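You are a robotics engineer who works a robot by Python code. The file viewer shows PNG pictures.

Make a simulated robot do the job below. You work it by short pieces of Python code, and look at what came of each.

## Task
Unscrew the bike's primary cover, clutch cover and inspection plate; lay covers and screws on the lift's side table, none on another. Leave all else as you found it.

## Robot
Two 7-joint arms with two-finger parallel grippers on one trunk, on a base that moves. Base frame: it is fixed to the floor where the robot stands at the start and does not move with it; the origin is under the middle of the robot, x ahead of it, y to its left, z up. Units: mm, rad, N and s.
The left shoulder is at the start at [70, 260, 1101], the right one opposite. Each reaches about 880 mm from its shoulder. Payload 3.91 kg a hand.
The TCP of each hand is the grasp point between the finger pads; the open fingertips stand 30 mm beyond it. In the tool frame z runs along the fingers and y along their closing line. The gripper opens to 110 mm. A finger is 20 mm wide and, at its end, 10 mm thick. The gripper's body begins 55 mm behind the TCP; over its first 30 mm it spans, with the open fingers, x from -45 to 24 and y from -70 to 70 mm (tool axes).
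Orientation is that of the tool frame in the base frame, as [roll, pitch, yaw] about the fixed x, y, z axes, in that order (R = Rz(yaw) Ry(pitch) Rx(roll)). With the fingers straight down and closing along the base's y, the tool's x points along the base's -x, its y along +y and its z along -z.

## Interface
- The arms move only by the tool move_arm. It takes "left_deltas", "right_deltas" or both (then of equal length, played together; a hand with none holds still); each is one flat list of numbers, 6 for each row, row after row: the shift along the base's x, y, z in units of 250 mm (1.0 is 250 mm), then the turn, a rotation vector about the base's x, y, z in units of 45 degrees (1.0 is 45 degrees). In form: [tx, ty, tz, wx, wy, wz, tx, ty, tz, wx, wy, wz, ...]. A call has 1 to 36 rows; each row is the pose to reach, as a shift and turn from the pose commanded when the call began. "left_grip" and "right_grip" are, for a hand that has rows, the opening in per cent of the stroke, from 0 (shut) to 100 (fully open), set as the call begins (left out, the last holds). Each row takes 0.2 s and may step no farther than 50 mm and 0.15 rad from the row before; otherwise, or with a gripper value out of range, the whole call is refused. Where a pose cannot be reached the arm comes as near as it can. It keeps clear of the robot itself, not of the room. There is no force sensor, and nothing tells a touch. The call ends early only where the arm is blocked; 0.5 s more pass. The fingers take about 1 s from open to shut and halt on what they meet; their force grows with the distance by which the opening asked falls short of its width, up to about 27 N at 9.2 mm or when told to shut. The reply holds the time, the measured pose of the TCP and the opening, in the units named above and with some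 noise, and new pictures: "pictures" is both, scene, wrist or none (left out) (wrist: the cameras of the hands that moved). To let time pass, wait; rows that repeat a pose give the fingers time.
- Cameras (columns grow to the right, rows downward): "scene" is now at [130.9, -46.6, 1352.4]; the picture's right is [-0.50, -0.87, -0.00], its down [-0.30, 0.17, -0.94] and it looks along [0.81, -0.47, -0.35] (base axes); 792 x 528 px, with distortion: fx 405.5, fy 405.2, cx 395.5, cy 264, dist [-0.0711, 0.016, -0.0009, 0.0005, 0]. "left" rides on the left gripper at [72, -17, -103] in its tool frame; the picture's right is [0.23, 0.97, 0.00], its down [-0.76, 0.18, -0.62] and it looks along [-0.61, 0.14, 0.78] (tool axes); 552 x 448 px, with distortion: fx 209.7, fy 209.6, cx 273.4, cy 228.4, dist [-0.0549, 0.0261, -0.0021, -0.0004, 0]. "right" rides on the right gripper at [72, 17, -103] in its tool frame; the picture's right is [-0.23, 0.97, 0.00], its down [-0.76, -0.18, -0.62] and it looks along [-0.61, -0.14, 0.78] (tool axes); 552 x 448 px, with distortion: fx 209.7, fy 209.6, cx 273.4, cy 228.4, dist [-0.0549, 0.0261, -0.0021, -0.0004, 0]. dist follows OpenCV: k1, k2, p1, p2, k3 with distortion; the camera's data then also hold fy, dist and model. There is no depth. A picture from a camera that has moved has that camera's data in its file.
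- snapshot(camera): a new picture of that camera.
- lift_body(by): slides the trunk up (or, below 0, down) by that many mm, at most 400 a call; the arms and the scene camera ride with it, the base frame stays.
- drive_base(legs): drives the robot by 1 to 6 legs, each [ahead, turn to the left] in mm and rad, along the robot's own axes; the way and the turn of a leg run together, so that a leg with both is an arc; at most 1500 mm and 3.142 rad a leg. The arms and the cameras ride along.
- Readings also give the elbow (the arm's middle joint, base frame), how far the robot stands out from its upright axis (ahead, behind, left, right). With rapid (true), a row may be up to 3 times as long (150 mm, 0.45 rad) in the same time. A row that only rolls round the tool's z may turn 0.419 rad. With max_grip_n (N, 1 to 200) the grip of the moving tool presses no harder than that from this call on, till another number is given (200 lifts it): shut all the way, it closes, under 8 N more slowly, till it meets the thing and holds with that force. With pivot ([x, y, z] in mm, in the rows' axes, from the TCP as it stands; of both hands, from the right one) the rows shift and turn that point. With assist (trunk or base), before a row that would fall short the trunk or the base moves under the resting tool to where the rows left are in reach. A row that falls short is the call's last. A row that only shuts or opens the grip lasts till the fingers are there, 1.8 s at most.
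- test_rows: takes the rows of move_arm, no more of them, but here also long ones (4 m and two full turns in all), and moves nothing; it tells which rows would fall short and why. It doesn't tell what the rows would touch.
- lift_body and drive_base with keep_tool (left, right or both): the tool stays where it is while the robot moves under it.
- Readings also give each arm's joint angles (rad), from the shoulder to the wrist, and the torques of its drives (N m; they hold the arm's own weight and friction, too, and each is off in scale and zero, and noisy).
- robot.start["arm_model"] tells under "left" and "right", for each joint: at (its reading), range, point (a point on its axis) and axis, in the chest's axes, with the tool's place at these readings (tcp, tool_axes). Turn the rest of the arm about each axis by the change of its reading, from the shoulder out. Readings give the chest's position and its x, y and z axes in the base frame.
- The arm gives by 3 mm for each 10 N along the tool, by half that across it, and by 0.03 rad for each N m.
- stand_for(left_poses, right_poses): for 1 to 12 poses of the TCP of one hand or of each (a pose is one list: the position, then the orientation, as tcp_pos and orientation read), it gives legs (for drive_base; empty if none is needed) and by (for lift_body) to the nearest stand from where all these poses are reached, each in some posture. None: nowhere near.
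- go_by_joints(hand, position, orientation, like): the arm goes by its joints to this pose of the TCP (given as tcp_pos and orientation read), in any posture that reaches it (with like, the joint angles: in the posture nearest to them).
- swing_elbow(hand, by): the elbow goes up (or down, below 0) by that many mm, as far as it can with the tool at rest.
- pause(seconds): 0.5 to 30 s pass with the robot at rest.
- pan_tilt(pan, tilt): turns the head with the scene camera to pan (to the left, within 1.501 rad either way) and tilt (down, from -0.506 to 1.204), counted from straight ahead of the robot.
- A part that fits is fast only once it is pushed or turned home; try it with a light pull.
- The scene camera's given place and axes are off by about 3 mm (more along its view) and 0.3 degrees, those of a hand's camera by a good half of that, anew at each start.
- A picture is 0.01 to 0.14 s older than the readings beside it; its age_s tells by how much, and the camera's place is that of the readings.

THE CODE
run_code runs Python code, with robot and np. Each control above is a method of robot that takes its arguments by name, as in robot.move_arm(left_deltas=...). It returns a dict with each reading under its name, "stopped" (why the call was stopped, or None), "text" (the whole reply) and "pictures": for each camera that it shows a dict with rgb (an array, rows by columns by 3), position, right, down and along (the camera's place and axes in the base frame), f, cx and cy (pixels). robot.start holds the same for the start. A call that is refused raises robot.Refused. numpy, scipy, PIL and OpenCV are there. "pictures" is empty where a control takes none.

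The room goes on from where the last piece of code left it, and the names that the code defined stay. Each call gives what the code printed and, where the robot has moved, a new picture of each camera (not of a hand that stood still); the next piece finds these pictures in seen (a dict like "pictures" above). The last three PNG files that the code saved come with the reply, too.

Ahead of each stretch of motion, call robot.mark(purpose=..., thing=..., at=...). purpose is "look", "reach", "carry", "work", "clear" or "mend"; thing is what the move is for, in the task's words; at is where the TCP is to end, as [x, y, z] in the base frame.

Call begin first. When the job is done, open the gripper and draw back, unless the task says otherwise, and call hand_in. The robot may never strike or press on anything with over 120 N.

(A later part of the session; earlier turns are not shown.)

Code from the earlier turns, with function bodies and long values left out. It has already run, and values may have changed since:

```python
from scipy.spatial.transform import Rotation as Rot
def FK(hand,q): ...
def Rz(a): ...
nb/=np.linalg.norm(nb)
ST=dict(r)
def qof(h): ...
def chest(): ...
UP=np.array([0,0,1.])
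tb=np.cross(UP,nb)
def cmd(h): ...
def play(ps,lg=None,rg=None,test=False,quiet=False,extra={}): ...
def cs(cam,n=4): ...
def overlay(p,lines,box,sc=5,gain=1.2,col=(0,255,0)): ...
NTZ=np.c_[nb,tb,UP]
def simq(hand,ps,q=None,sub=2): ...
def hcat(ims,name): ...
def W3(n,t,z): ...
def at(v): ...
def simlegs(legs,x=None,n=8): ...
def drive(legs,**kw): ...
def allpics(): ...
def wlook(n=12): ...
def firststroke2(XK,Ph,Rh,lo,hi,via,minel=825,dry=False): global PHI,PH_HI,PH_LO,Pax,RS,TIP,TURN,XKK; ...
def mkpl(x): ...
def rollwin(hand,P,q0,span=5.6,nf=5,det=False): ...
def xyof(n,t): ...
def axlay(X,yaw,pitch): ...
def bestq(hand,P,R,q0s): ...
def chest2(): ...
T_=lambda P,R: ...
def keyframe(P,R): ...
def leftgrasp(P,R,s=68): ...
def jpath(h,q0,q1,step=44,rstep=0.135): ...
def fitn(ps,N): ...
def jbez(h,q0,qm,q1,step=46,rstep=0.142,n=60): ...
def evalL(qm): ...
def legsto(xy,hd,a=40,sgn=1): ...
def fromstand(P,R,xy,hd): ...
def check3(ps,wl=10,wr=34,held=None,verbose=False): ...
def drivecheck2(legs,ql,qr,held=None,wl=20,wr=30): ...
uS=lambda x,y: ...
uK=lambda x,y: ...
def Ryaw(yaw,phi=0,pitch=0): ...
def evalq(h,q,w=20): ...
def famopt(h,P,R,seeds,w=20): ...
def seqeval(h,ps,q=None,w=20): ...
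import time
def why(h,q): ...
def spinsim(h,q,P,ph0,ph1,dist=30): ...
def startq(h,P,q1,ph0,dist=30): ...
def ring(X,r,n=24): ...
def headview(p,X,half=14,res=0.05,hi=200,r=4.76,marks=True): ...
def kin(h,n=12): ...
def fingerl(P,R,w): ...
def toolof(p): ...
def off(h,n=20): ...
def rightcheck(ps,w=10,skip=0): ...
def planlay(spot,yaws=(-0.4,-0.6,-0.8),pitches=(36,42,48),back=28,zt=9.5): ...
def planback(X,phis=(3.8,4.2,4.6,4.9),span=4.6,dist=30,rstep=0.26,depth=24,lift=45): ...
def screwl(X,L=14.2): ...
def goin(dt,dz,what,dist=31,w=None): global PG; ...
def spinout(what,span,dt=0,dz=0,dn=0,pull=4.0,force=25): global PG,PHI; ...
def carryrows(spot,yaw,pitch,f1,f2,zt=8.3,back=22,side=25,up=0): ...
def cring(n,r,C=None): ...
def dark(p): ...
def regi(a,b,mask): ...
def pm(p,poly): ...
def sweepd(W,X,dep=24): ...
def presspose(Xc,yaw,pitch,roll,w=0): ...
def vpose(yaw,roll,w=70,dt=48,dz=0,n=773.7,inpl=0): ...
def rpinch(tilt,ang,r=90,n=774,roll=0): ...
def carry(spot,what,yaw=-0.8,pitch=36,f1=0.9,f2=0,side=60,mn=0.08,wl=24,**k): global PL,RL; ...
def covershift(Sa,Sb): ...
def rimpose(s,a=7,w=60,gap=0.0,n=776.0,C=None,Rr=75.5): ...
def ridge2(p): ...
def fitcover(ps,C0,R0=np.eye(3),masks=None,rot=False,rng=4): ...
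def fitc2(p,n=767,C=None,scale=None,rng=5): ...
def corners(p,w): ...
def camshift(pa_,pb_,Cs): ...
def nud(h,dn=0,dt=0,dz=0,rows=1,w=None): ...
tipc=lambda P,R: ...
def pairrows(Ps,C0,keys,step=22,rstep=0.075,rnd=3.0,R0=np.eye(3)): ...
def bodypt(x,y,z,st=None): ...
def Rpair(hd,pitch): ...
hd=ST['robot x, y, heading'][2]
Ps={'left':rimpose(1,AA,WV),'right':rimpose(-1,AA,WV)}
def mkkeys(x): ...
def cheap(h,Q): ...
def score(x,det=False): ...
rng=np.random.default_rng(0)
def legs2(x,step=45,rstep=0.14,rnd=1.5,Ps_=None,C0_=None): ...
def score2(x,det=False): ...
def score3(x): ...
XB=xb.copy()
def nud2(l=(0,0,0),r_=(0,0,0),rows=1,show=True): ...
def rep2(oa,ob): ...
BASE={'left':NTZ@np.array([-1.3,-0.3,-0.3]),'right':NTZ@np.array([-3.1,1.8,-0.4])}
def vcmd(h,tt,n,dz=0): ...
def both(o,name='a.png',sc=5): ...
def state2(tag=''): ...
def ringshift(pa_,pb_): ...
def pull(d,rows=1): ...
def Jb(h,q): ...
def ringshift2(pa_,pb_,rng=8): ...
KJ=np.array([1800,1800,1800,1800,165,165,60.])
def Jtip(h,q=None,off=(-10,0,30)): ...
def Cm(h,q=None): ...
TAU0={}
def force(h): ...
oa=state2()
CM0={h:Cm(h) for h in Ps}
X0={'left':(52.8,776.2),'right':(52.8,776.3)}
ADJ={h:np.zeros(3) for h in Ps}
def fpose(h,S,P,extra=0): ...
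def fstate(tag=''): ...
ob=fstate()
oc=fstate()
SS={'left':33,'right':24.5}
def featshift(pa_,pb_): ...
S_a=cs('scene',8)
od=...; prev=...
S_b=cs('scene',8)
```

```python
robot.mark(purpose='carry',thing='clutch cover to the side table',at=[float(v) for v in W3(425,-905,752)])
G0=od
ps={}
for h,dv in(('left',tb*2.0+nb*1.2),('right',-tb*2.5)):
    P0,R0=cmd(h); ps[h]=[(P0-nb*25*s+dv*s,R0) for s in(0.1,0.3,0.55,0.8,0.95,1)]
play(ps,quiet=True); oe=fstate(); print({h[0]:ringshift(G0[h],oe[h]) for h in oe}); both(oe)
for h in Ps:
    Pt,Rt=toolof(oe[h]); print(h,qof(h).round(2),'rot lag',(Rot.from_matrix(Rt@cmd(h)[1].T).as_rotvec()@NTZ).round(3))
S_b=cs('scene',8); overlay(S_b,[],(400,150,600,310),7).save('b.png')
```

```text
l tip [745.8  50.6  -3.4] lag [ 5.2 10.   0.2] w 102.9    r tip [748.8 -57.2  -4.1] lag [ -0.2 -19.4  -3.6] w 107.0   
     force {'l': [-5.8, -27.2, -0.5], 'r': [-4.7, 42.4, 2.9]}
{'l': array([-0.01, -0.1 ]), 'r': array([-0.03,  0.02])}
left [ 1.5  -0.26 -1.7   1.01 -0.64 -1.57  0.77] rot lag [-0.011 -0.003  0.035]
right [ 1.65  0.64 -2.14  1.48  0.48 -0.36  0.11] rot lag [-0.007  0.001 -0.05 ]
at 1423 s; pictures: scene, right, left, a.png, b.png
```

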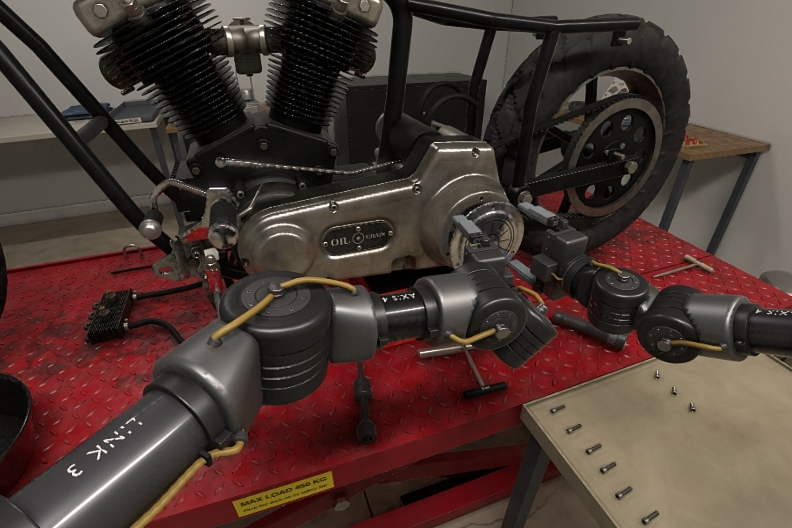

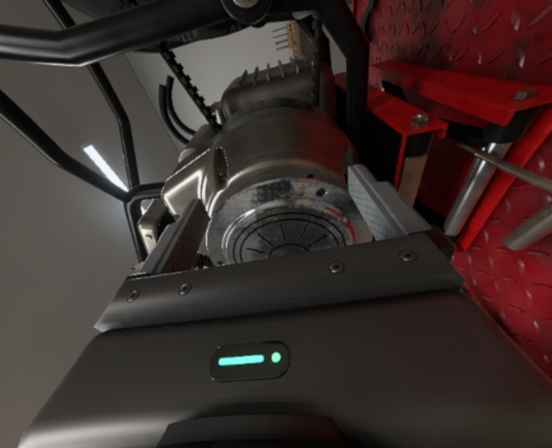

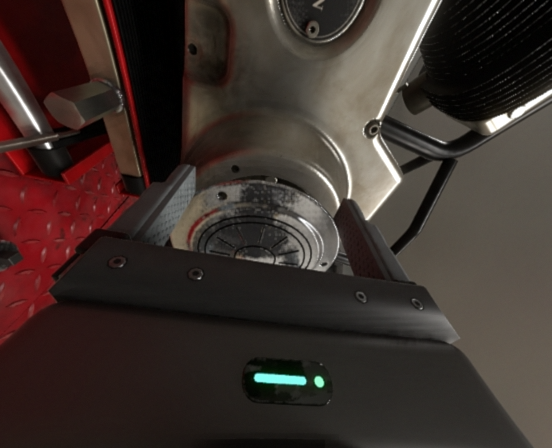

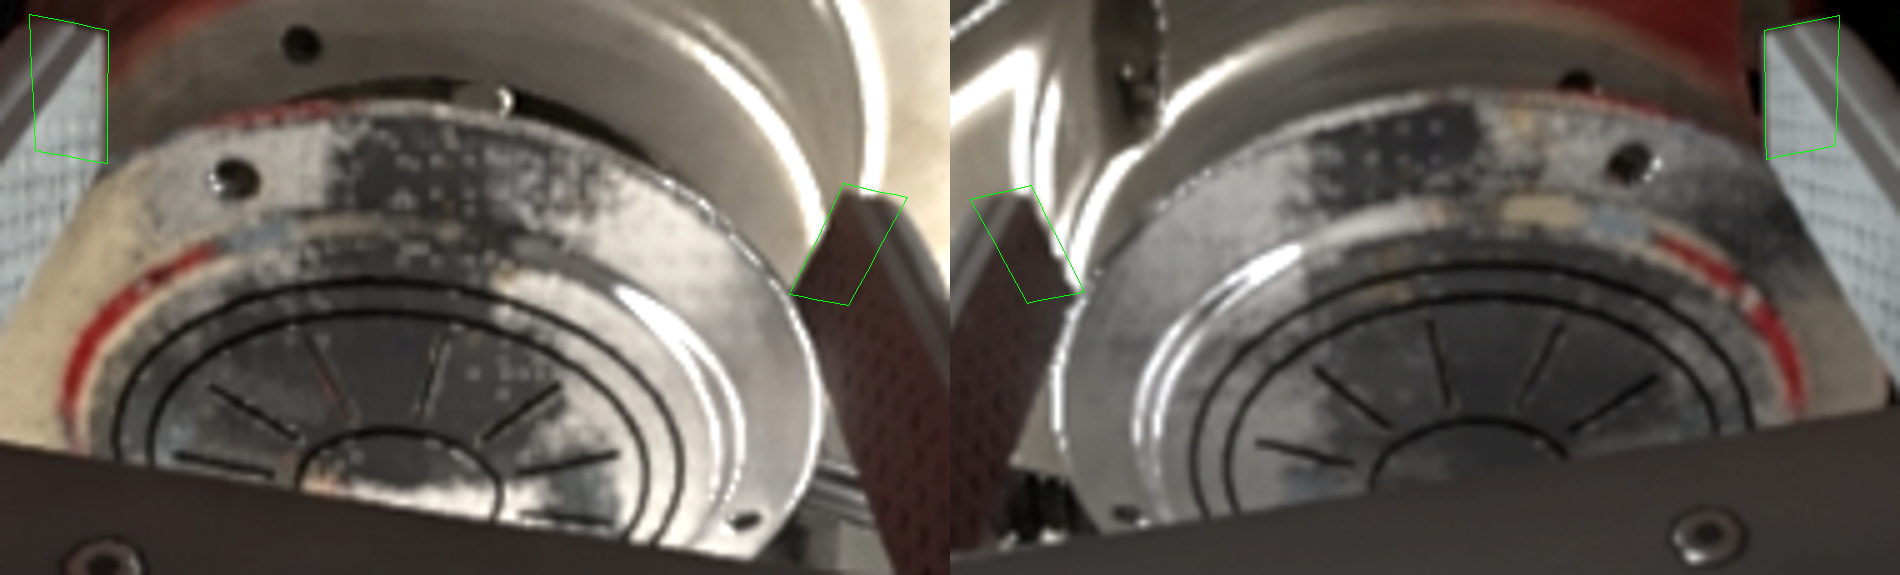

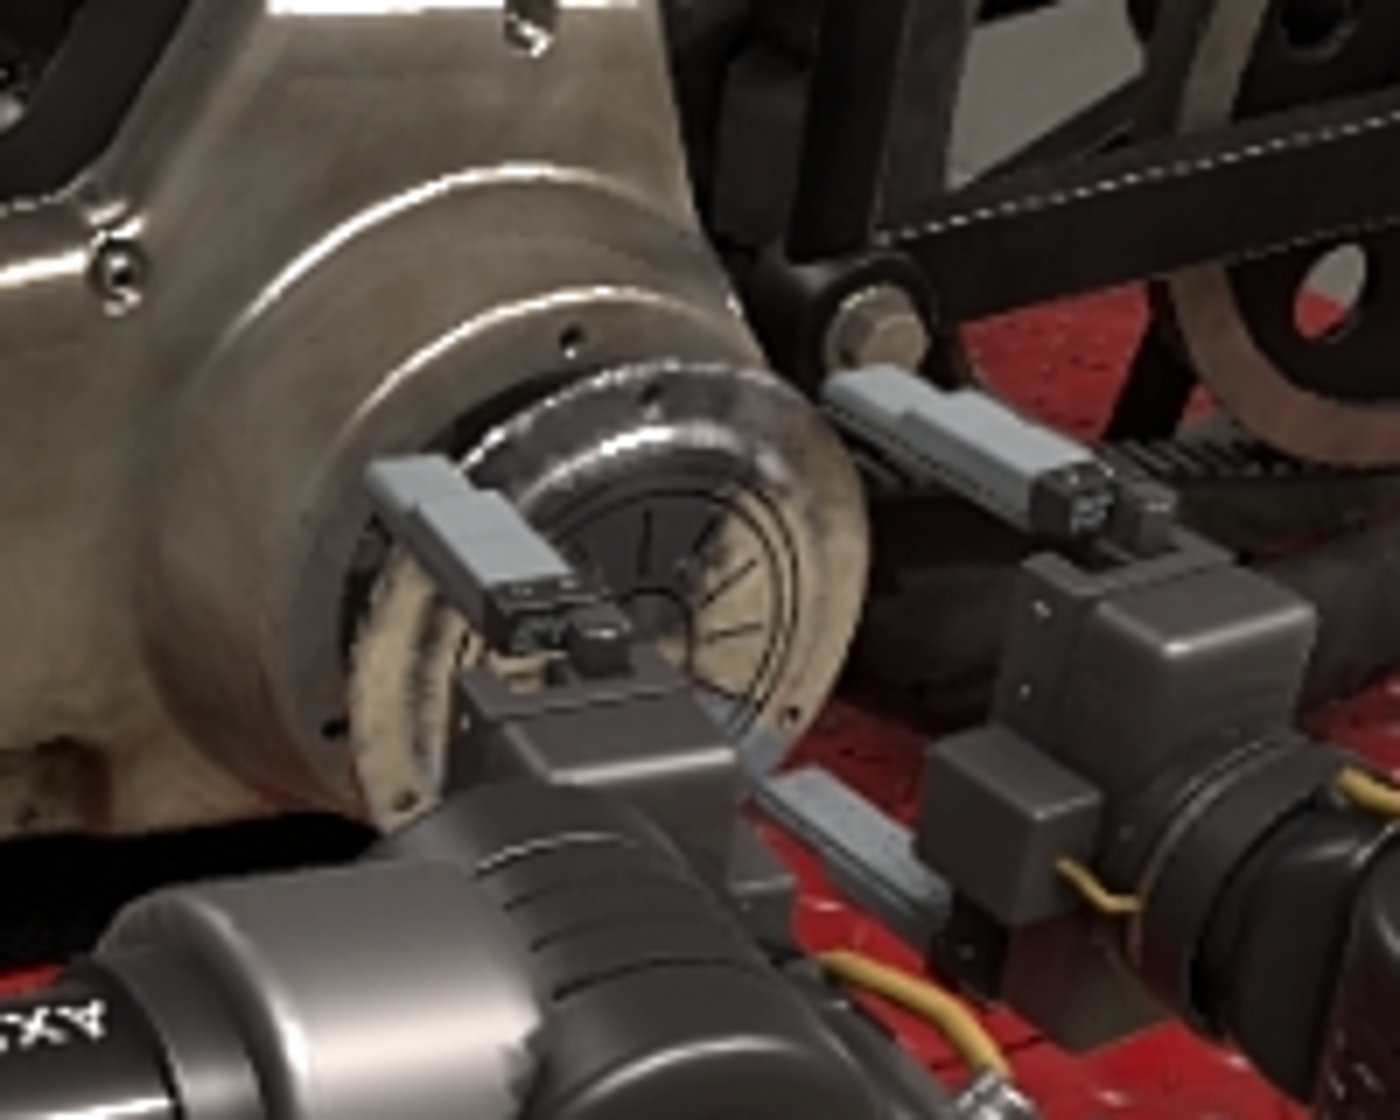

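```python
KJ=np.array([1800,1800,1800,1800,260,260,60.])
ACT={h:toolof(oe[h]) for h in Ps}
def tipX(P,R): return P+R@[-10,0,30]
CA=(tipX(*ACT['left'])+tipX(*ACT['right']))/2
def deflect(h,q,F):
    P,R,pts,axs=FK(h,q); o,A=chest(); X=P+R@np.array([-10,0,30.]); Jv=A@(np.cross(axs,X-pts).T/1000); dq=Jv.T@F/KJ
    return A@(np.cross(axs,P-pts).T@dq),A@(axs.T@dq)
SQ=34.
for h,s in(('left',-1),('right',1)):
    dp,dr=deflect(h,qof(h),s*SQ*tb-UP*-2); print(h,'model',(dp@NTZ).round(1),(dr@NTZ).round(3),'real',((cmd(h)[0]+BASE[h]-ACT[h][0])@NTZ).round(1),(Rot.from_matrix(cmd(h)[1]@ACT[h][1].T).as_rotvec()@NTZ).round(3))
def mkkeys2(x):
    Cm_=bodypt(*x[0:3]*100); Ce=bodypt(*x[6:9]*100)
    Rm=Rz(x[3])@Rot.from_rotvec(tb*x[4]).as_matrix()@Rot.from_rotvec(nb*x[5]).as_matrix(); Re=Rpair(hd+x[9],np.pi/2)
    return [(Cm_,Rm),(Ce,Re)]
def score4(x,det=False):
    ps,rows=pairrows(ACT,CA,mkkeys2(x),step=40,rstep=0.12,rnd=2.0); o=[]
    nmax=max((C@nb+78*np.sqrt(max(0,1-(A@nb@nb)**2))) for C,A in rows); pen=max(0,nmax-760)/100+max(0,630-np.hypot(x[6],x[7])*100)/200
    for h in('left','right'):
        Q=simq(h,ps[h],qof(h),sub=1); m=cheap(h,Q); e=min(evalq(h,Q[k])[1] for k in(len(Q)//2,-1)); o.append((m,e,Q))
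    if det: return o,nmax,len(rows)
    return min(o[0][0],o[1][0],o[0][1]/150,o[1][1]/150)-pen-(0.3 if o[0][2][-1][5]<-1.0 else 0)
t0=time.time(); mu=XB[:10].copy(); mu[6]=6.3; mu[8]=8.0; sd=np.array([.2,.4,.3,.12,.1,.15,.2,.5,.3,.2])
for it in range(12):
    Xs_=mu+sd*rng.standard_normal((50,10)); Xs_[:,8]=np.clip(Xs_[:,8],8.0,9.8); s_=np.array([score4(x) for x in Xs_]); k=np.argsort(-s_)[:8]
    mu=Xs_[k].mean(0); sd=0.6*Xs_[k].std(0)+0.35*sd; xb=Xs_[k[0]]
print(s_[k[0]].round(2),xb.round(2),time.time()-t0); o,nm,Na=score4(xb,True); print(nm,Na)
for a,b in zip(o[0][2][::2],o[1][2][::2]): print(a.round(2),b.round(2))
```

```text
left model [-6.8 -8.5 -0.8] [-0.008  0.014 -0.027] real [-4.8 -9.   0. ] [ 0.011  0.003 -0.035]
right model [ 1.5 18.3  1.2] [ 0.007 -0.002  0.049] real [ 0.9 17.9  3.5] [ 0.007 -0.001  0.05 ]
0.13 [ 7.13 -2.33  9.49 -0.65  0.28 -0.79  6.48 -0.18  8.   -0.3 ] 47.663326025009155
750.9330536503794 23
[ 1.49 -0.24 -1.68  1.07 -0.62 -1.55  0.81] [ 1.7   0.68 -2.17  1.56  0.4  -0.43  0.07]
[ 1.48 -0.21 -1.68  1.14 -0.54 -1.46  0.9 ] [ 1.8   0.71 -2.21  1.7   0.22 -0.6   0.04]
[ 1.47 -0.19 -1.72  1.19 -0.44 -1.35  1.  ] [ 1.89  0.72 -2.23  1.8  -0.01 -0.76  0.08]
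[ 1.47 -0.18 -1.8   1.22 -0.3  -1.22  1.1 ] [ 1.96  0.68 -2.21  1.87 -0.37 -0.91  0.23]
[ 1.45 -0.14 -1.82  1.27 -0.22 -1.09  1.15] [ 1.97  0.58 -2.13  1.88 -0.85 -0.94  0.57]
[ 1.43 -0.05 -1.73  1.36 -0.35 -0.96  1.14] [ 1.94  0.46 -2.07  1.83 -1.18 -0.82  0.88]
[ 1.43  0.05 -1.59  1.41 -0.65 -0.79  1.15] [ 1.91  0.37 -2.    1.73 -1.28 -0.61  1.05]
[ 1.47  0.1  -1.53  1.38 -0.88 -0.56  1.13] [ 1.86  0.31 -1.95  1.61 -1.32 -0.42  1.13]
[ 1.51  0.11 -1.53  1.27 -1.03 -0.33  1.04] [ 1.81  0.25 -1.9   1.47 -1.33 -0.25  1.19]
[ 1.55  0.07 -1.57  1.09 -1.15 -0.1   0.89] [ 1.75  0.2  -1.85  1.34 -1.34 -0.1   1.22]
[ 1.59 -0.03 -1.67  0.81 -1.27  0.13  0.66] [ 1.68  0.15 -1.81  1.2  -1.33  0.04  1.25]
[ 1.63 -0.26 -2.28  0.44 -1.2   0.76  0.54] [ 1.62  0.1  -1.78  1.05 -1.33  0.17  1.26]
at 1423 s; pictures: none, as the robot has not moved
```

```python
def score4(x,det=False):
    ps,rows=pairrows(ACT,CA,mkkeys2(x),step=40,rstep=0.12,rnd=2.0); o=[]
    nmax=max((C@nb+78*np.sqrt(max(0,1-(A@nb@nb)**2))) for C,A in rows); pen=max(0,nmax-758)/100+max(0,603-np.hypot(x[6],x[7])*100)/200
    for h in('left','right'):
        Q=simq(h,ps[h],qof(h),sub=1); m=min(cheap(h,Q[3:]),cheap(h,Q[:3])+0.08,(Q[:,3].min()-0.6)); e=min(evalq(h,Q[k])[1] for k in(len(Q)//2,-1)); o.append((m,e,Q))
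    if det: return o,nmax,len(rows)
    return min(o[0][0],o[1][0],o[0][1]/150,o[1][1]/150)-pen-(0.3 if o[0][2][-1][5]<-1.0 else 0)-0.002*len(rows)
t0=time.time(); mu=xb.copy(); mu[6]=6.05; mu[7]=-0.4; sd=np.array([.2,.4,.3,.12,.1,.2,.1,.4,.2,.2])
for it in range(12):
    Xs_=mu+sd*rng.standard_normal((50,10)); Xs_[:,8]=np.clip(Xs_[:,8],7.85,9.8); s_=np.array([score4(x) for x in Xs_]); k=np.argsort(-s_)[:8]
    mu=Xs_[k].mean(0); sd=0.6*Xs_[k].std(0)+0.35*sd; xb=Xs_[k[0]]
print(s_[k[0]].round(2),xb.round(2),time.time()-t0); o,nm,Na=score4(xb,True); print(nm,Na,(bodypt(*xb[6:9]*100)@NTZ).round())
for a,b in zip(o[0][2][::2],o[1][2][::2]): print(a.round(2),b.round(2))
```

```text
0.07 [ 7.28 -2.25  9.32 -0.74  0.34 -1.    6.07 -0.51  7.85 -0.25] 57.89547085762024
745.7835853421367 24 [ 623. -576.  785.]
[ 1.49 -0.24 -1.67  1.06 -0.62 -1.55  0.81] [ 1.7   0.67 -2.17  1.55  0.39 -0.42  0.08]
[ 1.47 -0.21 -1.66  1.12 -0.54 -1.45  0.9 ] [ 1.81  0.69 -2.21  1.66  0.19 -0.56  0.07]
[ 1.45 -0.18 -1.68  1.17 -0.45 -1.34  0.99] [ 1.9   0.67 -2.23  1.74 -0.07 -0.7   0.12]
[ 1.43 -0.16 -1.73  1.2  -0.32 -1.21  1.08] [ 1.97  0.61 -2.22  1.78 -0.4  -0.8   0.25]
[ 1.41 -0.14 -1.79  1.2  -0.17 -1.06  1.16] [ 1.99  0.5  -2.19  1.78 -0.8  -0.85  0.46]
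[ 1.38 -0.09 -1.77  1.25 -0.16 -0.93  1.19] [ 1.98  0.39 -2.15  1.73 -1.12 -0.78  0.69]
[ 1.38  0.01 -1.66  1.35 -0.38 -0.8   1.2 ] [ 1.94  0.32 -2.1   1.67 -1.27 -0.61  0.86]
[ 1.41  0.08 -1.57  1.4  -0.68 -0.64  1.23] [ 1.9   0.28 -2.03  1.6  -1.32 -0.43  0.98]
[ 1.46  0.1  -1.56  1.36 -0.89 -0.43  1.22] [ 1.85  0.25 -1.97  1.52 -1.34 -0.28  1.08]
[ 1.51  0.09 -1.58  1.27 -1.05 -0.23  1.13] [ 1.79  0.24 -1.92  1.46 -1.35 -0.14  1.16]
[ 1.55  0.04 -1.63  1.12 -1.17 -0.04  0.99] [ 1.72  0.24 -1.87  1.41 -1.33 -0.03  1.23]
[ 1.58 -0.06 -1.73  0.9  -1.29  0.16  0.8 ] [ 1.65  0.25 -1.81  1.37 -1.31  0.06  1.31]
at 1423 s; pictures: none, as the robot has not moved
```

```python
def squeeze_rows(keys,ACT,CA,SQ=34.,step=16,rstep=0.055,rnd=5,R0=np.eye(3),F0=None):
    ps,rows=pairrows(ACT,CA,keys,step=step,rstep=rstep,rnd=rnd,R0=R0); out={}
    u0=tipX(*ACT['left'])-tipX(*ACT['right']); u0/=np.linalg.norm(u0)
    for h,s in(('left',-1),('right',1)):
        Q=simq(h,ps[h],qof(h)); dp,dr=deflect(h,qof(h),s*(F0 or SQ)*u0+UP*2)
        ep=cmd(h)[0]+BASE[h]-ACT[h][0]-dp; ER=(Rot.from_rotvec(dr).as_matrix()@ACT[h][1]).T@cmd(h)[1]; o=[]
        for i,((P,R),q,(C,A)) in enumerate(zip(ps[h],Q,rows)):
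            B=A@R0.T; S_=SQ if F0 is None else F0+(SQ-F0)*min(1,(i+1)/5); dp,dr=deflect(h,q,s*S_*(B@u0)+UP*2); o.append((P+dp+B@ep-BASE[h],Rot.from_rotvec(dr).as_matrix()@R@ER))
        out[h]=o
    return out,rows,ps
KEYS=mkkeys2(xb); PSC,ROWS,PSA=squeeze_rows(KEYS,ACT,CA); N=len(ROWS); print(N)
c_=check3(PSC,wl=104,wr=107)
r=play({h:v[1::2]+[v[-1]] for h,v in PSC.items()},test=True)
for h in PSC: print(h,np.array([np.linalg.norm(a[0]+BASE[h]-b[0]) for a,b in zip(PSC[h],PSA[h])])[::5].round(1))
def holdcheck(i):
    o={h:cs(h,6) for h in Ps}; A={h:toolof(o[h]) for h in o}
    print('row',i,'ring',{h[0]:ringshift(G0[h],o[h]).tolist() for h in o},'w',ST['left_gripper_width'],ST['right_gripper_width'],'span',np.linalg.norm(tipX(*A['left'])-tipX(*A['right'])).round(1))
    for h in o: print('  ',h,'off plan',((A[h][0]-PSA[h][i][0])@ROWS[i][1]@NTZ).round(1),(Rot.from_matrix(A[h][1]@PSA[h][i][1].T).as_rotvec()@ROWS[i][1]@NTZ).round(3),'q',qof(h).round(2),'sim',check3.Q[h][i].round(2))
    return o
if 'every row' in r['text'] and c_[0]>10:
    n1=N//3; r=play({h:v[:n1] for h,v in PSC.items()},quiet=True); og=holdcheck(n1-1); both(og)
```

```text
53
rows 53 {'arms': 10.0, 'envL': 22.0, 'envR': 14.0, 'forearms': 70.0, 'furn': 156.0, 'mgL': 0.14, 'mgR': 0.19} qL [ 1.61 -0.13 -1.89  0.81 -1.24  0.35  0.72] qR [ 1.63  0.24 -1.82  1.33 -1.22  0.14  1.34]
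every row is in reach
left [10.3 11.6 13.1 14.8 16.7 18.3 19.3 19.9 20.  19.3 18. ]
right [18.2 17.4 16.3 15.1 14.3 14.4 15.3 16.2 16.7 16.9 16.9]
at 1423 s; pictures: scene
```

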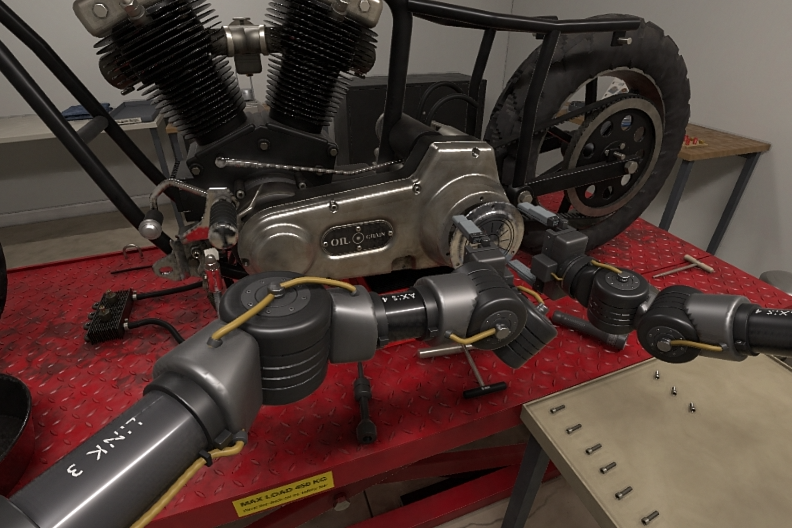

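```python
import inspect
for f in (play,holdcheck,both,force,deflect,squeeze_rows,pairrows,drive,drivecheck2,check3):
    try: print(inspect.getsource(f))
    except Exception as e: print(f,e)
print(len(PSC['left']))
for i in (0,10,20,30,40,52):
    print(i,[np.round(NTZ(PSC[h][i][0]),1) for h in ('left','right')])
```

```text
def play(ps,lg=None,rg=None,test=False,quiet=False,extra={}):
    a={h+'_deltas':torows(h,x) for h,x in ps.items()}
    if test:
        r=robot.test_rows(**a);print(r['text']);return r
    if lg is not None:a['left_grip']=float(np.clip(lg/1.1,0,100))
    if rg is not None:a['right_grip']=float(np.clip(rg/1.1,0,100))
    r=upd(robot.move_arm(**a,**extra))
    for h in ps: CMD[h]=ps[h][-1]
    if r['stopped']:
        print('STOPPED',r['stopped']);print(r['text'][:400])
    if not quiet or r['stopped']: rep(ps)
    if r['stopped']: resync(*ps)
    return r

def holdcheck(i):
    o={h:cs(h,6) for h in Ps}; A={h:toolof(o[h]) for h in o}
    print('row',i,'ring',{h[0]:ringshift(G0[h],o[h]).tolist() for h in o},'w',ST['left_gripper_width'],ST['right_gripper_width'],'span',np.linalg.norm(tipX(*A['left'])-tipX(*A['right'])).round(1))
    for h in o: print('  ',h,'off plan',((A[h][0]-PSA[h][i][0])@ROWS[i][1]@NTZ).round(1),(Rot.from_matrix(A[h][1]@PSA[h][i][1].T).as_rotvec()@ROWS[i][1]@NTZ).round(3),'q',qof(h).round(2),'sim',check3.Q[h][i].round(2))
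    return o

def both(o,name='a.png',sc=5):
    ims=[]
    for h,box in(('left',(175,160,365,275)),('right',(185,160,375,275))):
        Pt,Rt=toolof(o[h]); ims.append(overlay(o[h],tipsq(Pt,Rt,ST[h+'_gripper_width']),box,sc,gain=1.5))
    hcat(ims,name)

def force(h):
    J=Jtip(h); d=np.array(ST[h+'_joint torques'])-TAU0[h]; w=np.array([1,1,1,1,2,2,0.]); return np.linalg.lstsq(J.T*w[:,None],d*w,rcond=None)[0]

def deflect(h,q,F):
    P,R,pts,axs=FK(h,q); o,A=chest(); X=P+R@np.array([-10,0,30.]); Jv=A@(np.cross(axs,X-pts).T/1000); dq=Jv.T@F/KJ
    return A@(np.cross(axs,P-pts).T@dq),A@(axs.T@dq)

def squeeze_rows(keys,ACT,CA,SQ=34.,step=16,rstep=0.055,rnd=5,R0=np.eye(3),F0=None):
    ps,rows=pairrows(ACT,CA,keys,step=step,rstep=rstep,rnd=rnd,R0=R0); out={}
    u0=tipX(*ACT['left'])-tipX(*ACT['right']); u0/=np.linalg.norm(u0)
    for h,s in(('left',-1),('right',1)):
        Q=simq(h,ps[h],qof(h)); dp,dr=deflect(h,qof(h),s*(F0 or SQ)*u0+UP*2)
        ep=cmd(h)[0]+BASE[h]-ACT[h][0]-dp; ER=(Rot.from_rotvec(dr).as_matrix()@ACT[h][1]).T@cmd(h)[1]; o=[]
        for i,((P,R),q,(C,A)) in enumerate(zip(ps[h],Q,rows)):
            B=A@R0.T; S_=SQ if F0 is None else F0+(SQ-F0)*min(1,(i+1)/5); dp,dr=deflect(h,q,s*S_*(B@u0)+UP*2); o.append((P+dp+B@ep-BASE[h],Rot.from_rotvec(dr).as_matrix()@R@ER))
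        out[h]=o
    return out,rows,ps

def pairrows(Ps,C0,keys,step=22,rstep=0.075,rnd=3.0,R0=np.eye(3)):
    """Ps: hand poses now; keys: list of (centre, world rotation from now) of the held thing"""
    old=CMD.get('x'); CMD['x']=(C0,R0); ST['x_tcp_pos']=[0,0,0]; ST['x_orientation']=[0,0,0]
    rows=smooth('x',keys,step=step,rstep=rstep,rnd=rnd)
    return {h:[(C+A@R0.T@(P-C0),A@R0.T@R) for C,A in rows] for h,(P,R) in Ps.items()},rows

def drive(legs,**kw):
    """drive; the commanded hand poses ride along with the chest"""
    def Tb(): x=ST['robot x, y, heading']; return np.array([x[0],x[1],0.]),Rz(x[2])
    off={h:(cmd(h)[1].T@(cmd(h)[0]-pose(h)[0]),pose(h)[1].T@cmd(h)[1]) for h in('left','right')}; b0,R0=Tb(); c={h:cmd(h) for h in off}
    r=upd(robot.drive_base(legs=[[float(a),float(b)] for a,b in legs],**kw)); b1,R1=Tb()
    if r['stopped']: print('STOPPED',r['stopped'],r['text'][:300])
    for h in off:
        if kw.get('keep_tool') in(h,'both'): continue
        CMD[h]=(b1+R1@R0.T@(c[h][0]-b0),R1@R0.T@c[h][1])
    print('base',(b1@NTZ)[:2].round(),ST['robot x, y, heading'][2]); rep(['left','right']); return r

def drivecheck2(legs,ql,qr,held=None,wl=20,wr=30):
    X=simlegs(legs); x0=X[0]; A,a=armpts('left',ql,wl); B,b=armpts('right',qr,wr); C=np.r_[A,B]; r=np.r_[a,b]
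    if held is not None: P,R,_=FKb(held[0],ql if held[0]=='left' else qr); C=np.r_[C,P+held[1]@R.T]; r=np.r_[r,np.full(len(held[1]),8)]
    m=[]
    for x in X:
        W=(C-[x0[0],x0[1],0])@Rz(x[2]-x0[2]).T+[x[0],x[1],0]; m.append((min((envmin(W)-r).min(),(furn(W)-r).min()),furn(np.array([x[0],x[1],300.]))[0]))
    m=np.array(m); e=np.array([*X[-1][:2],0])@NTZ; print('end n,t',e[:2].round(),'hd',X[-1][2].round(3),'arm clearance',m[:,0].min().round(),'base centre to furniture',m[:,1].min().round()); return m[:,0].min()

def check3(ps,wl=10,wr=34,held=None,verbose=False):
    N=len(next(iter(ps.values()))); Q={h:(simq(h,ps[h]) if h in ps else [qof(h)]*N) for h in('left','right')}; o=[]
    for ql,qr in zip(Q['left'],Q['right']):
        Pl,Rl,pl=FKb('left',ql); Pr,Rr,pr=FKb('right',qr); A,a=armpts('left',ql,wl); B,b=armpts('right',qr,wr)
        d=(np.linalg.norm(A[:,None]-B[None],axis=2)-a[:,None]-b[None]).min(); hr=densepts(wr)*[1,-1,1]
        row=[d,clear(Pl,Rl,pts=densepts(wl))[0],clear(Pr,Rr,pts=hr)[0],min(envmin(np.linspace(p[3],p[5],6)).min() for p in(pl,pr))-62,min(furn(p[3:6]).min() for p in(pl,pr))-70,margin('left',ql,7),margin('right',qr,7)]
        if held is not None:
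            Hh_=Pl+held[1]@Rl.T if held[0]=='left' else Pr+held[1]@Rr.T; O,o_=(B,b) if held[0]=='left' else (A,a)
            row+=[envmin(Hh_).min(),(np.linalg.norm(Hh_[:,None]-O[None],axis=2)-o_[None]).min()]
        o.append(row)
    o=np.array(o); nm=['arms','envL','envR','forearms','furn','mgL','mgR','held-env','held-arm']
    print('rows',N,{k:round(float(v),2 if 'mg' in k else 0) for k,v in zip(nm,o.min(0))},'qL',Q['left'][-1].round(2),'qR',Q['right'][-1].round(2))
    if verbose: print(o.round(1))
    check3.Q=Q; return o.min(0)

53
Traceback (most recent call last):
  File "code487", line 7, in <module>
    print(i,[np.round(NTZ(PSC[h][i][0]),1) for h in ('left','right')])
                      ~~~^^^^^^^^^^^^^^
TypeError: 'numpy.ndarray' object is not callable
at 1423 s; pictures: none, as the robot has not moved
```

```python
for i in range(0,53,4):
    print(i,(ROWS[i][0]@NTZ).round(),Rot.from_matrix(ROWS[i][1]).as_rotvec().round(2),[np.round(PSC[h][i][0]@NTZ,0) for h in ('left','right')])
m=check3(PSC,wl=100,wr=100)
print([ (np.linalg.norm(PSC[h][0][0]-cmd(h)[0])).round(1) for h in PSC])
```

```text
0 [ 744. -709. 1002.] [-0.03  0.02 -0.02] [array([ 711., -650., 1002.]), array([ 719., -759., 1008.])]
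4 [ 731. -721.  991.] [-0.18  0.11 -0.1 ] [array([ 703., -661.,  986.]), array([ 702., -768., 1006.])]
8 [ 718. -734.  979.] [-0.32  0.21 -0.18] [array([ 694., -674.,  969.]), array([ 686., -776., 1004.])]
12 [ 704. -747.  967.] [-0.47  0.3  -0.27] [array([ 684., -688.,  952.]), array([ 672., -782., 1000.])]
16 [ 690. -760.  954.] [-0.62  0.41 -0.36] [array([ 673., -704.,  934.]), array([ 658., -788.,  996.])]
20 [ 676. -768.  940.] [-0.74  0.52 -0.44] [array([ 662., -714.,  916.]), array([ 648., -789.,  988.])]
24 [ 665. -762.  923.] [-0.75  0.65 -0.49] [array([ 654., -708.,  902.]), array([ 640., -780.,  975.])]
28 [ 657. -741.  903.] [-0.65  0.79 -0.52] [array([ 650., -685.,  890.]), array([ 635., -761.,  955.])]
32 [ 651. -711.  882.] [-0.48  0.95 -0.53] [array([ 649., -653.,  879.]), array([ 631., -737.,  932.])]
36 [ 645. -682.  861.] [-0.31  1.09 -0.53] [array([ 650., -625.,  868.]), array([ 625., -712.,  909.])]
40 [ 639. -654.  841.] [-0.14  1.22 -0.53] [array([ 651., -600.,  856.]), array([ 618., -689.,  885.])]
44 [ 633. -627.  822.] [ 0.02  1.34 -0.53] [array([ 652., -577.,  844.]), array([ 611., -665.,  863.])]
48 [ 628. -601.  804.] [ 0.19  1.45 -0.52] [array([ 654., -556.,  830.]), array([ 604., -642.,  840.])]
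52 [ 623. -576.  785.] [ 0.36  1.55 -0.51] [array([ 655., -536.,  815.]), array([ 596., -618.,  818.])]
rows 53 {'arms': 10.0, 'envL': 22.0, 'envR': 14.0, 'forearms': 70.0, 'furn': 156.0, 'mgL': 0.14, 'mgR': 0.19} qL [ 1.61 -0.13 -1.89  0.81 -1.24  0.35  0.72] qR [ 1.63  0.24 -1.82  1.33 -1.22  0.14  1.34]
[np.float64(5.1), np.float64(5.1)]
at 1423 s; pictures: none, as the robot has not moved
```

```python
r=play({h:v[0:16] for h,v in PSC.items()},quiet=True)
print(r['stopped']); o=holdcheck(15); both(o)
print('F',{h:(force(h)@NTZ).round(1) for h in o})
```

```text
None
row 15 ring {'l': [0.02, 0.13], 'r': [-0.07, 0.06]} w 102.8 107.0 span 106.6
   left off plan [ 2.5  0.8 -1.7] [ 0.002 -0.002 -0.001] q [ 1.44 -0.17 -1.76  1.18 -0.31 -1.18  1.12] sim [ 1.45 -0.17 -1.76  1.19 -0.27 -1.16  1.09]
   right off plan [0.7 2.1 2. ] [-0.001 -0.    -0.005] q [ 1.91  0.64 -2.1   1.78 -0.49 -0.84  0.21] sim [ 1.98  0.58 -2.23  1.78 -0.43 -0.77  0.29]
F {'left': array([-10. , -24.6,  18.9]), 'right': array([ 10.8,  33.4, -20.5])}
at 1427 s; pictures: scene, right, left, a.png
```

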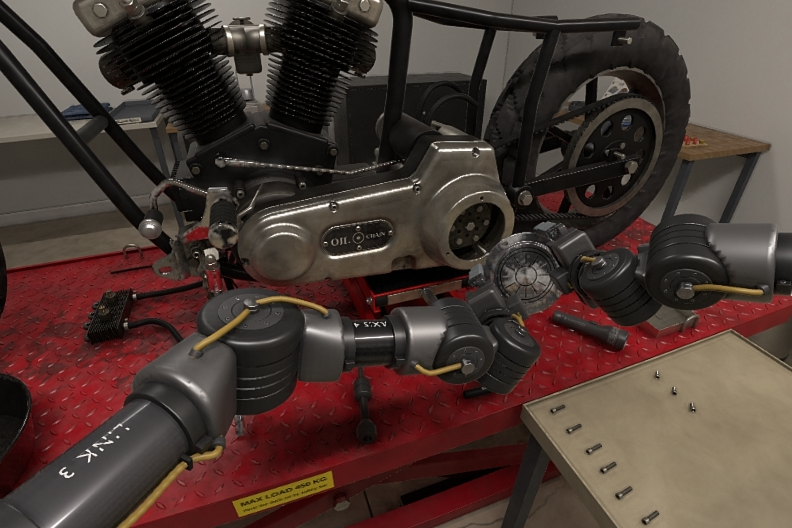

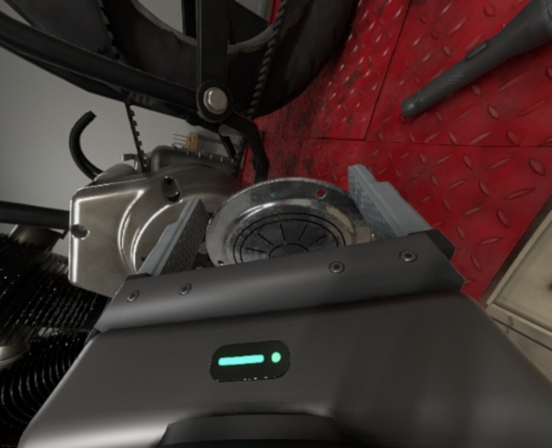

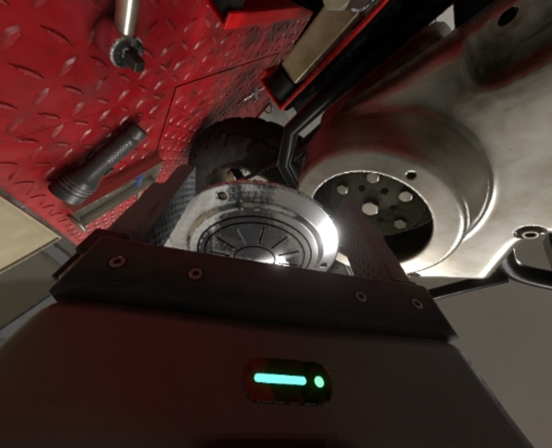

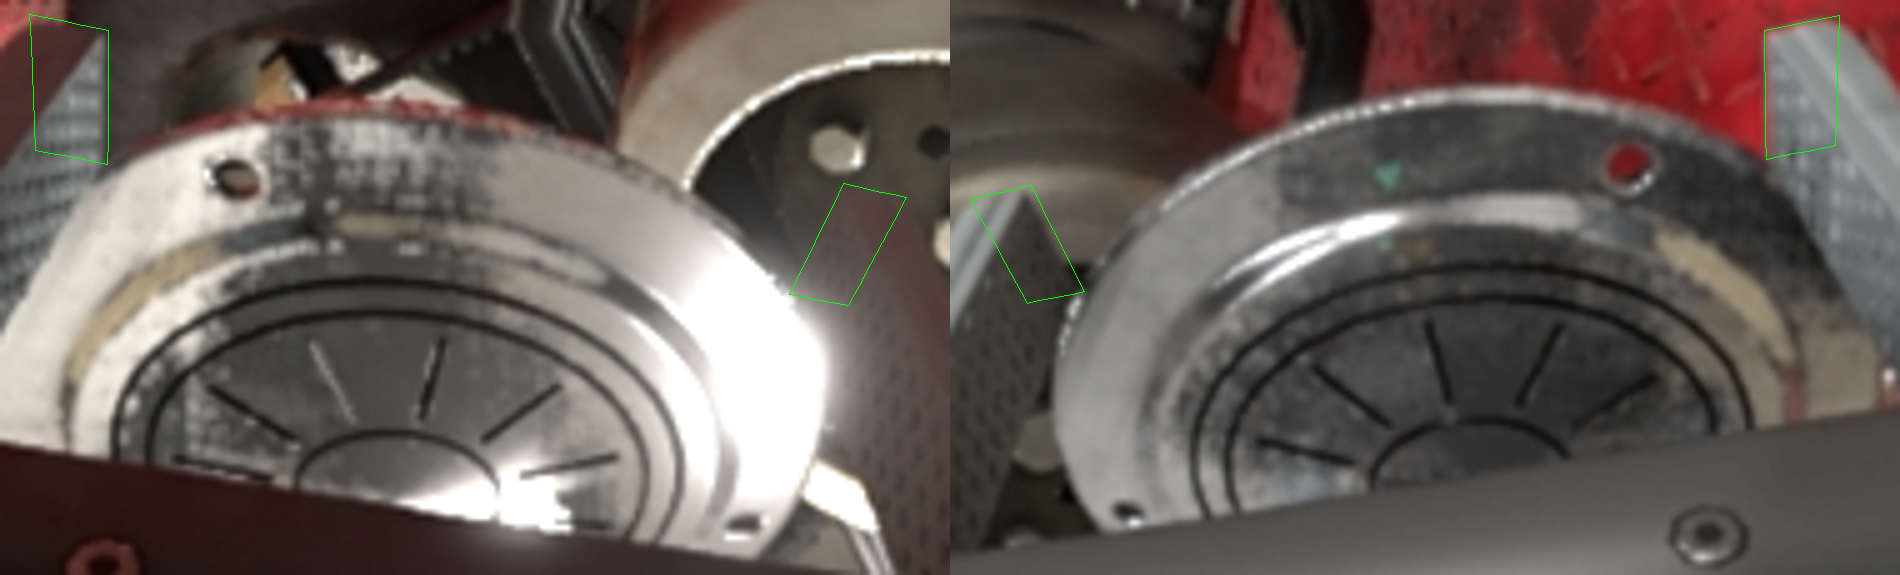

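```python
r=play({h:v[16:34] for h,v in PSC.items()},quiet=True)
print(r['stopped']); o=holdcheck(33); both(o)
print('F',{h:(force(h)@NTZ).round(1) for h in o})
```

```text
None
row 33 ring {'l': [-0.01, 0.2], 'r': [0.8, 0.69]} w 102.3 104.8 span 107.0
   left off plan [ 0.8 -0.1  1.2] [ 0.013 -0.009 -0.005] q [ 1.48  0.07 -1.69  1.39 -0.67 -0.56  1.3 ] sim [ 1.45  0.07 -1.62  1.39 -0.66 -0.57  1.25]
   right off plan [-1.1  0.8  3.5] [-0.005 -0.005 -0.011] q [ 1.92  0.24 -2.08  1.57 -1.29 -0.38  1.02] sim [ 1.91  0.25 -2.06  1.57 -1.25 -0.36  1.  ]
F {'left': array([-10. , -29.1,  20.2]), 'right': array([  5.6,  32.3, -17.7])}
at 1432 s; pictures: scene, right, left, a.png
```

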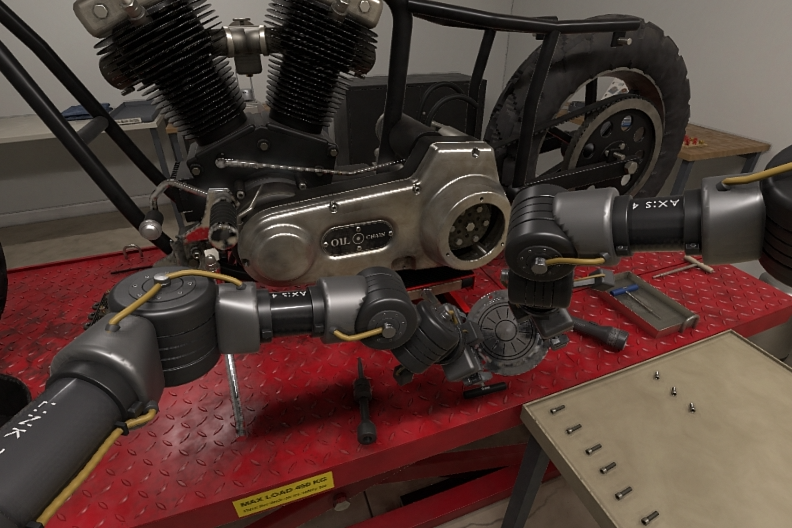

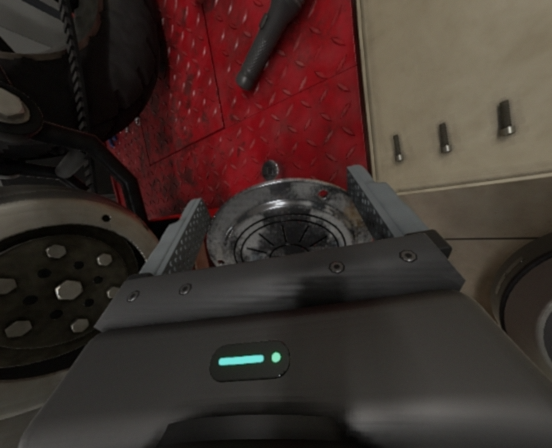

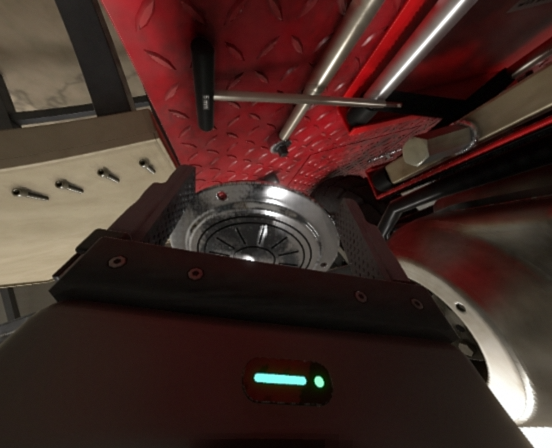

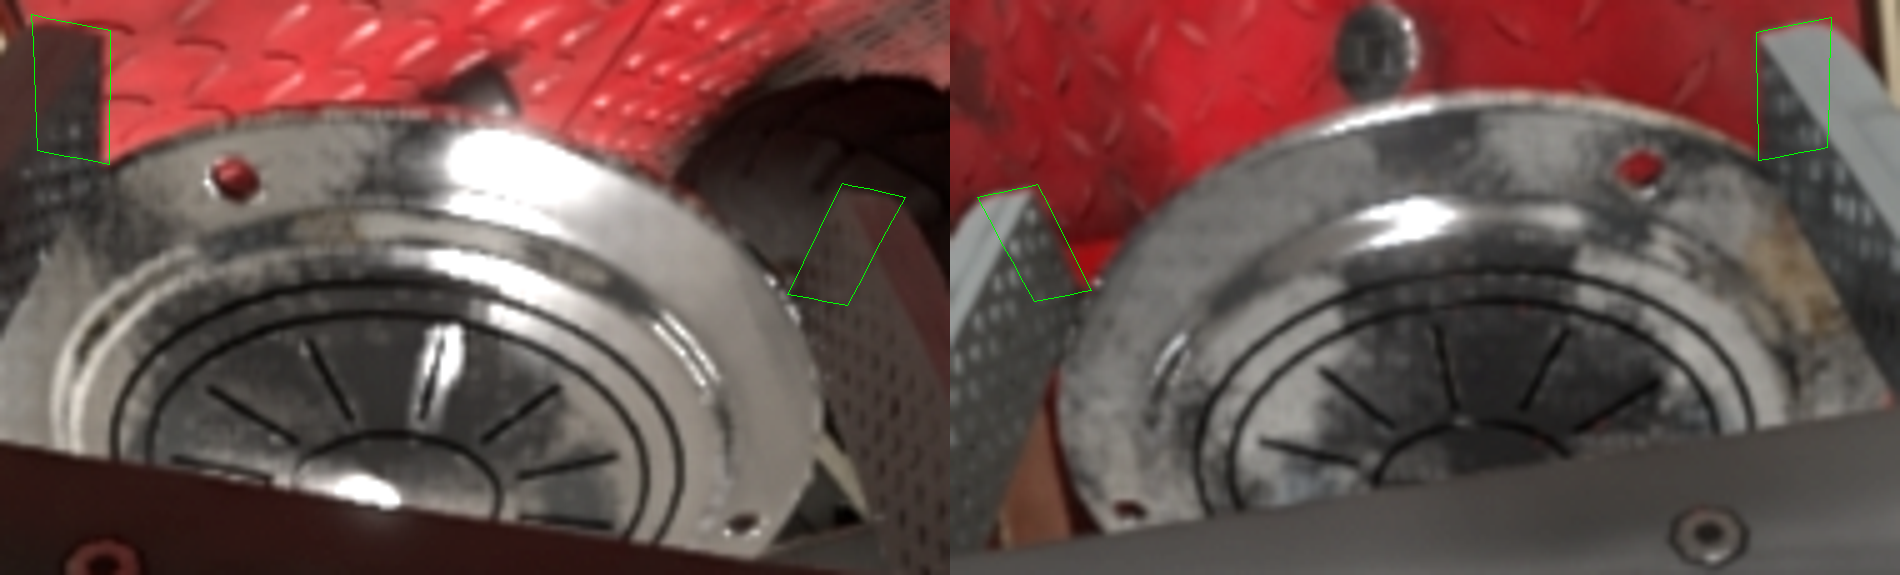

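```python
r=play({h:v[34:53] for h,v in PSC.items()},quiet=True)
print(r['stopped']); o=holdcheck(52); both(o)
print('F',{h:(force(h)@NTZ).round(1) for h in o})
print({h:(np.array(ST[h+'_elbow'])@NTZ).round() for h in o}, chest()[0])
```

```text
None
row 52 ring {'l': [0.01, 0.37], 'r': [1.26, 0.82]} w 102.3 103.0 span 110.5
   left off plan [2.3 2.1 2.7] [ 0.028 -0.01  -0.005] q [ 1.62 -0.14 -1.97  0.8  -1.22  0.39  0.73] sim [ 1.61 -0.13 -1.89  0.81 -1.24  0.35  0.72]
   right off plan [-1.  -0.4  4.6] [-0.008 -0.007 -0.013] q [ 1.67  0.23 -1.9   1.35 -1.21  0.17  1.37] sim [ 1.63  0.24 -1.82  1.33 -1.22  0.14  1.34]
F {'left': array([-18.8, -27. ,   4.9]), 'right': array([20.4, 34.8, -1.6])}
{'left': array([ 560., -294., 1123.]), 'right': array([ 369., -755., 1139.])} [ 113.  -279.4 1112.4]
at 1438 s; pictures: scene, right, left, a.png
```

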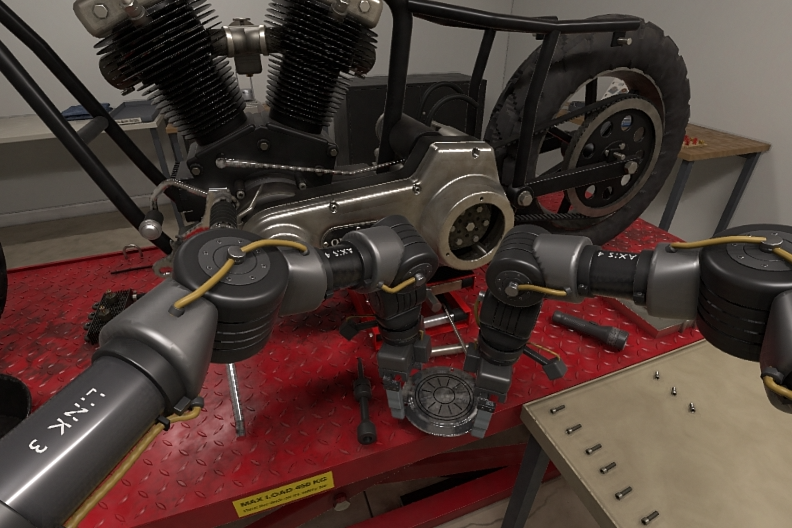

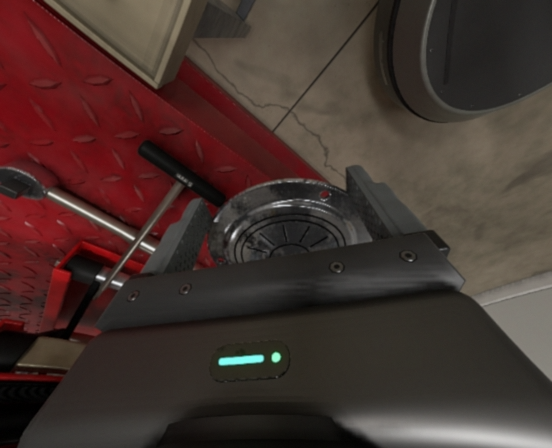

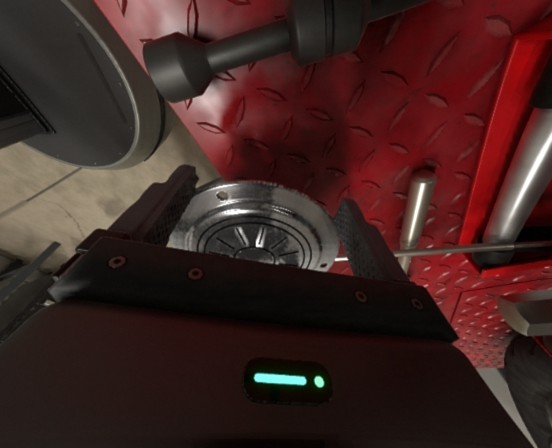

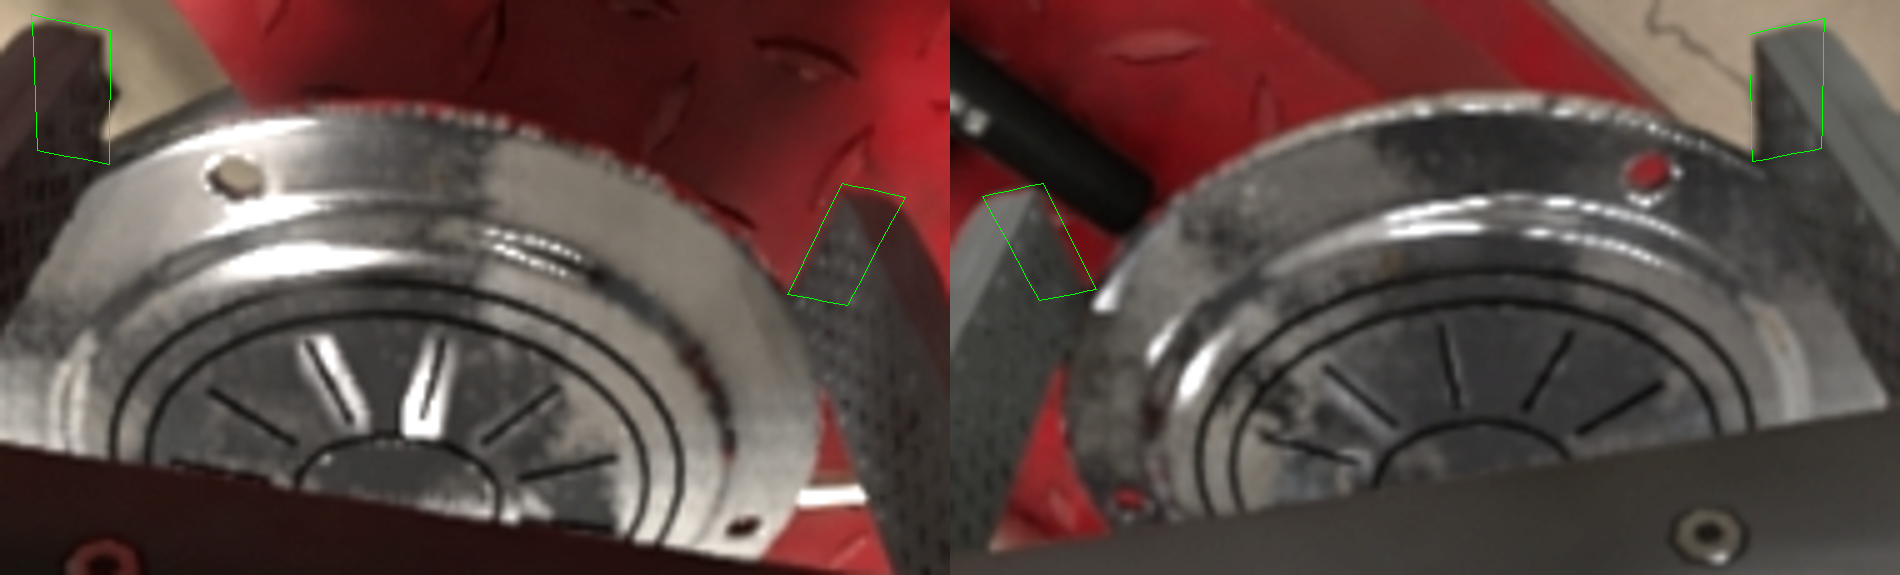

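```python
print(ST['robot x, y, heading'], [ (k,v) for k,v in ST.items() if 'stand' in k or 'out' in k])
A={h:toolof(o[h]) for h in o}
Cc=(tipX(*A['left'])+tipX(*A['right']))/2
x=ST['robot x, y, heading']; Cb=Rz(x[2]).T@(Cc-[x[0],x[1],0]); print('cover body',Cb.round(1),(Cc@NTZ).round(1))
for legs in ([[75,-0.575]],[[0,-0.14],[90,-0.44]],[[0,-0.2],[88,-0.37]]):
    drivecheck2(legs,qof('left'),qof('right'),wl=103,wr=103); X=simlegs(legs)[-1]; print('  cover',((Rz(X[2])@Cb+[X[0],X[1],0])@NTZ).round())
```

```text
[111.6, -281.2, -0.305] [("left joints allow a turn about the tool's z of", [4.189, -2.443]), ("right joints allow a turn about the tool's z of", [1.745, -4.712]), ('stands out', [696.0, 284.0, 324.0, 395.0])]
cover body [611.1 -51.6 784.8] [ 625.9 -577.4  784.8]
end n,t [ 141. -338.] hd -0.88 arm clearance 33.0 base centre to furniture 397.0
  cover [ 440. -873.  785.]
end n,t [ 148. -352.] hd -0.885 arm clearance 33.0 base centre to furniture 383.0
  cover [ 445. -889.  785.]
end n,t [ 146. -353.] hd -0.875 arm clearance 33.0 base centre to furniture 382.0
  cover [ 447. -887.  785.]
at 1438 s; pictures: none, as the robot has not moved
```

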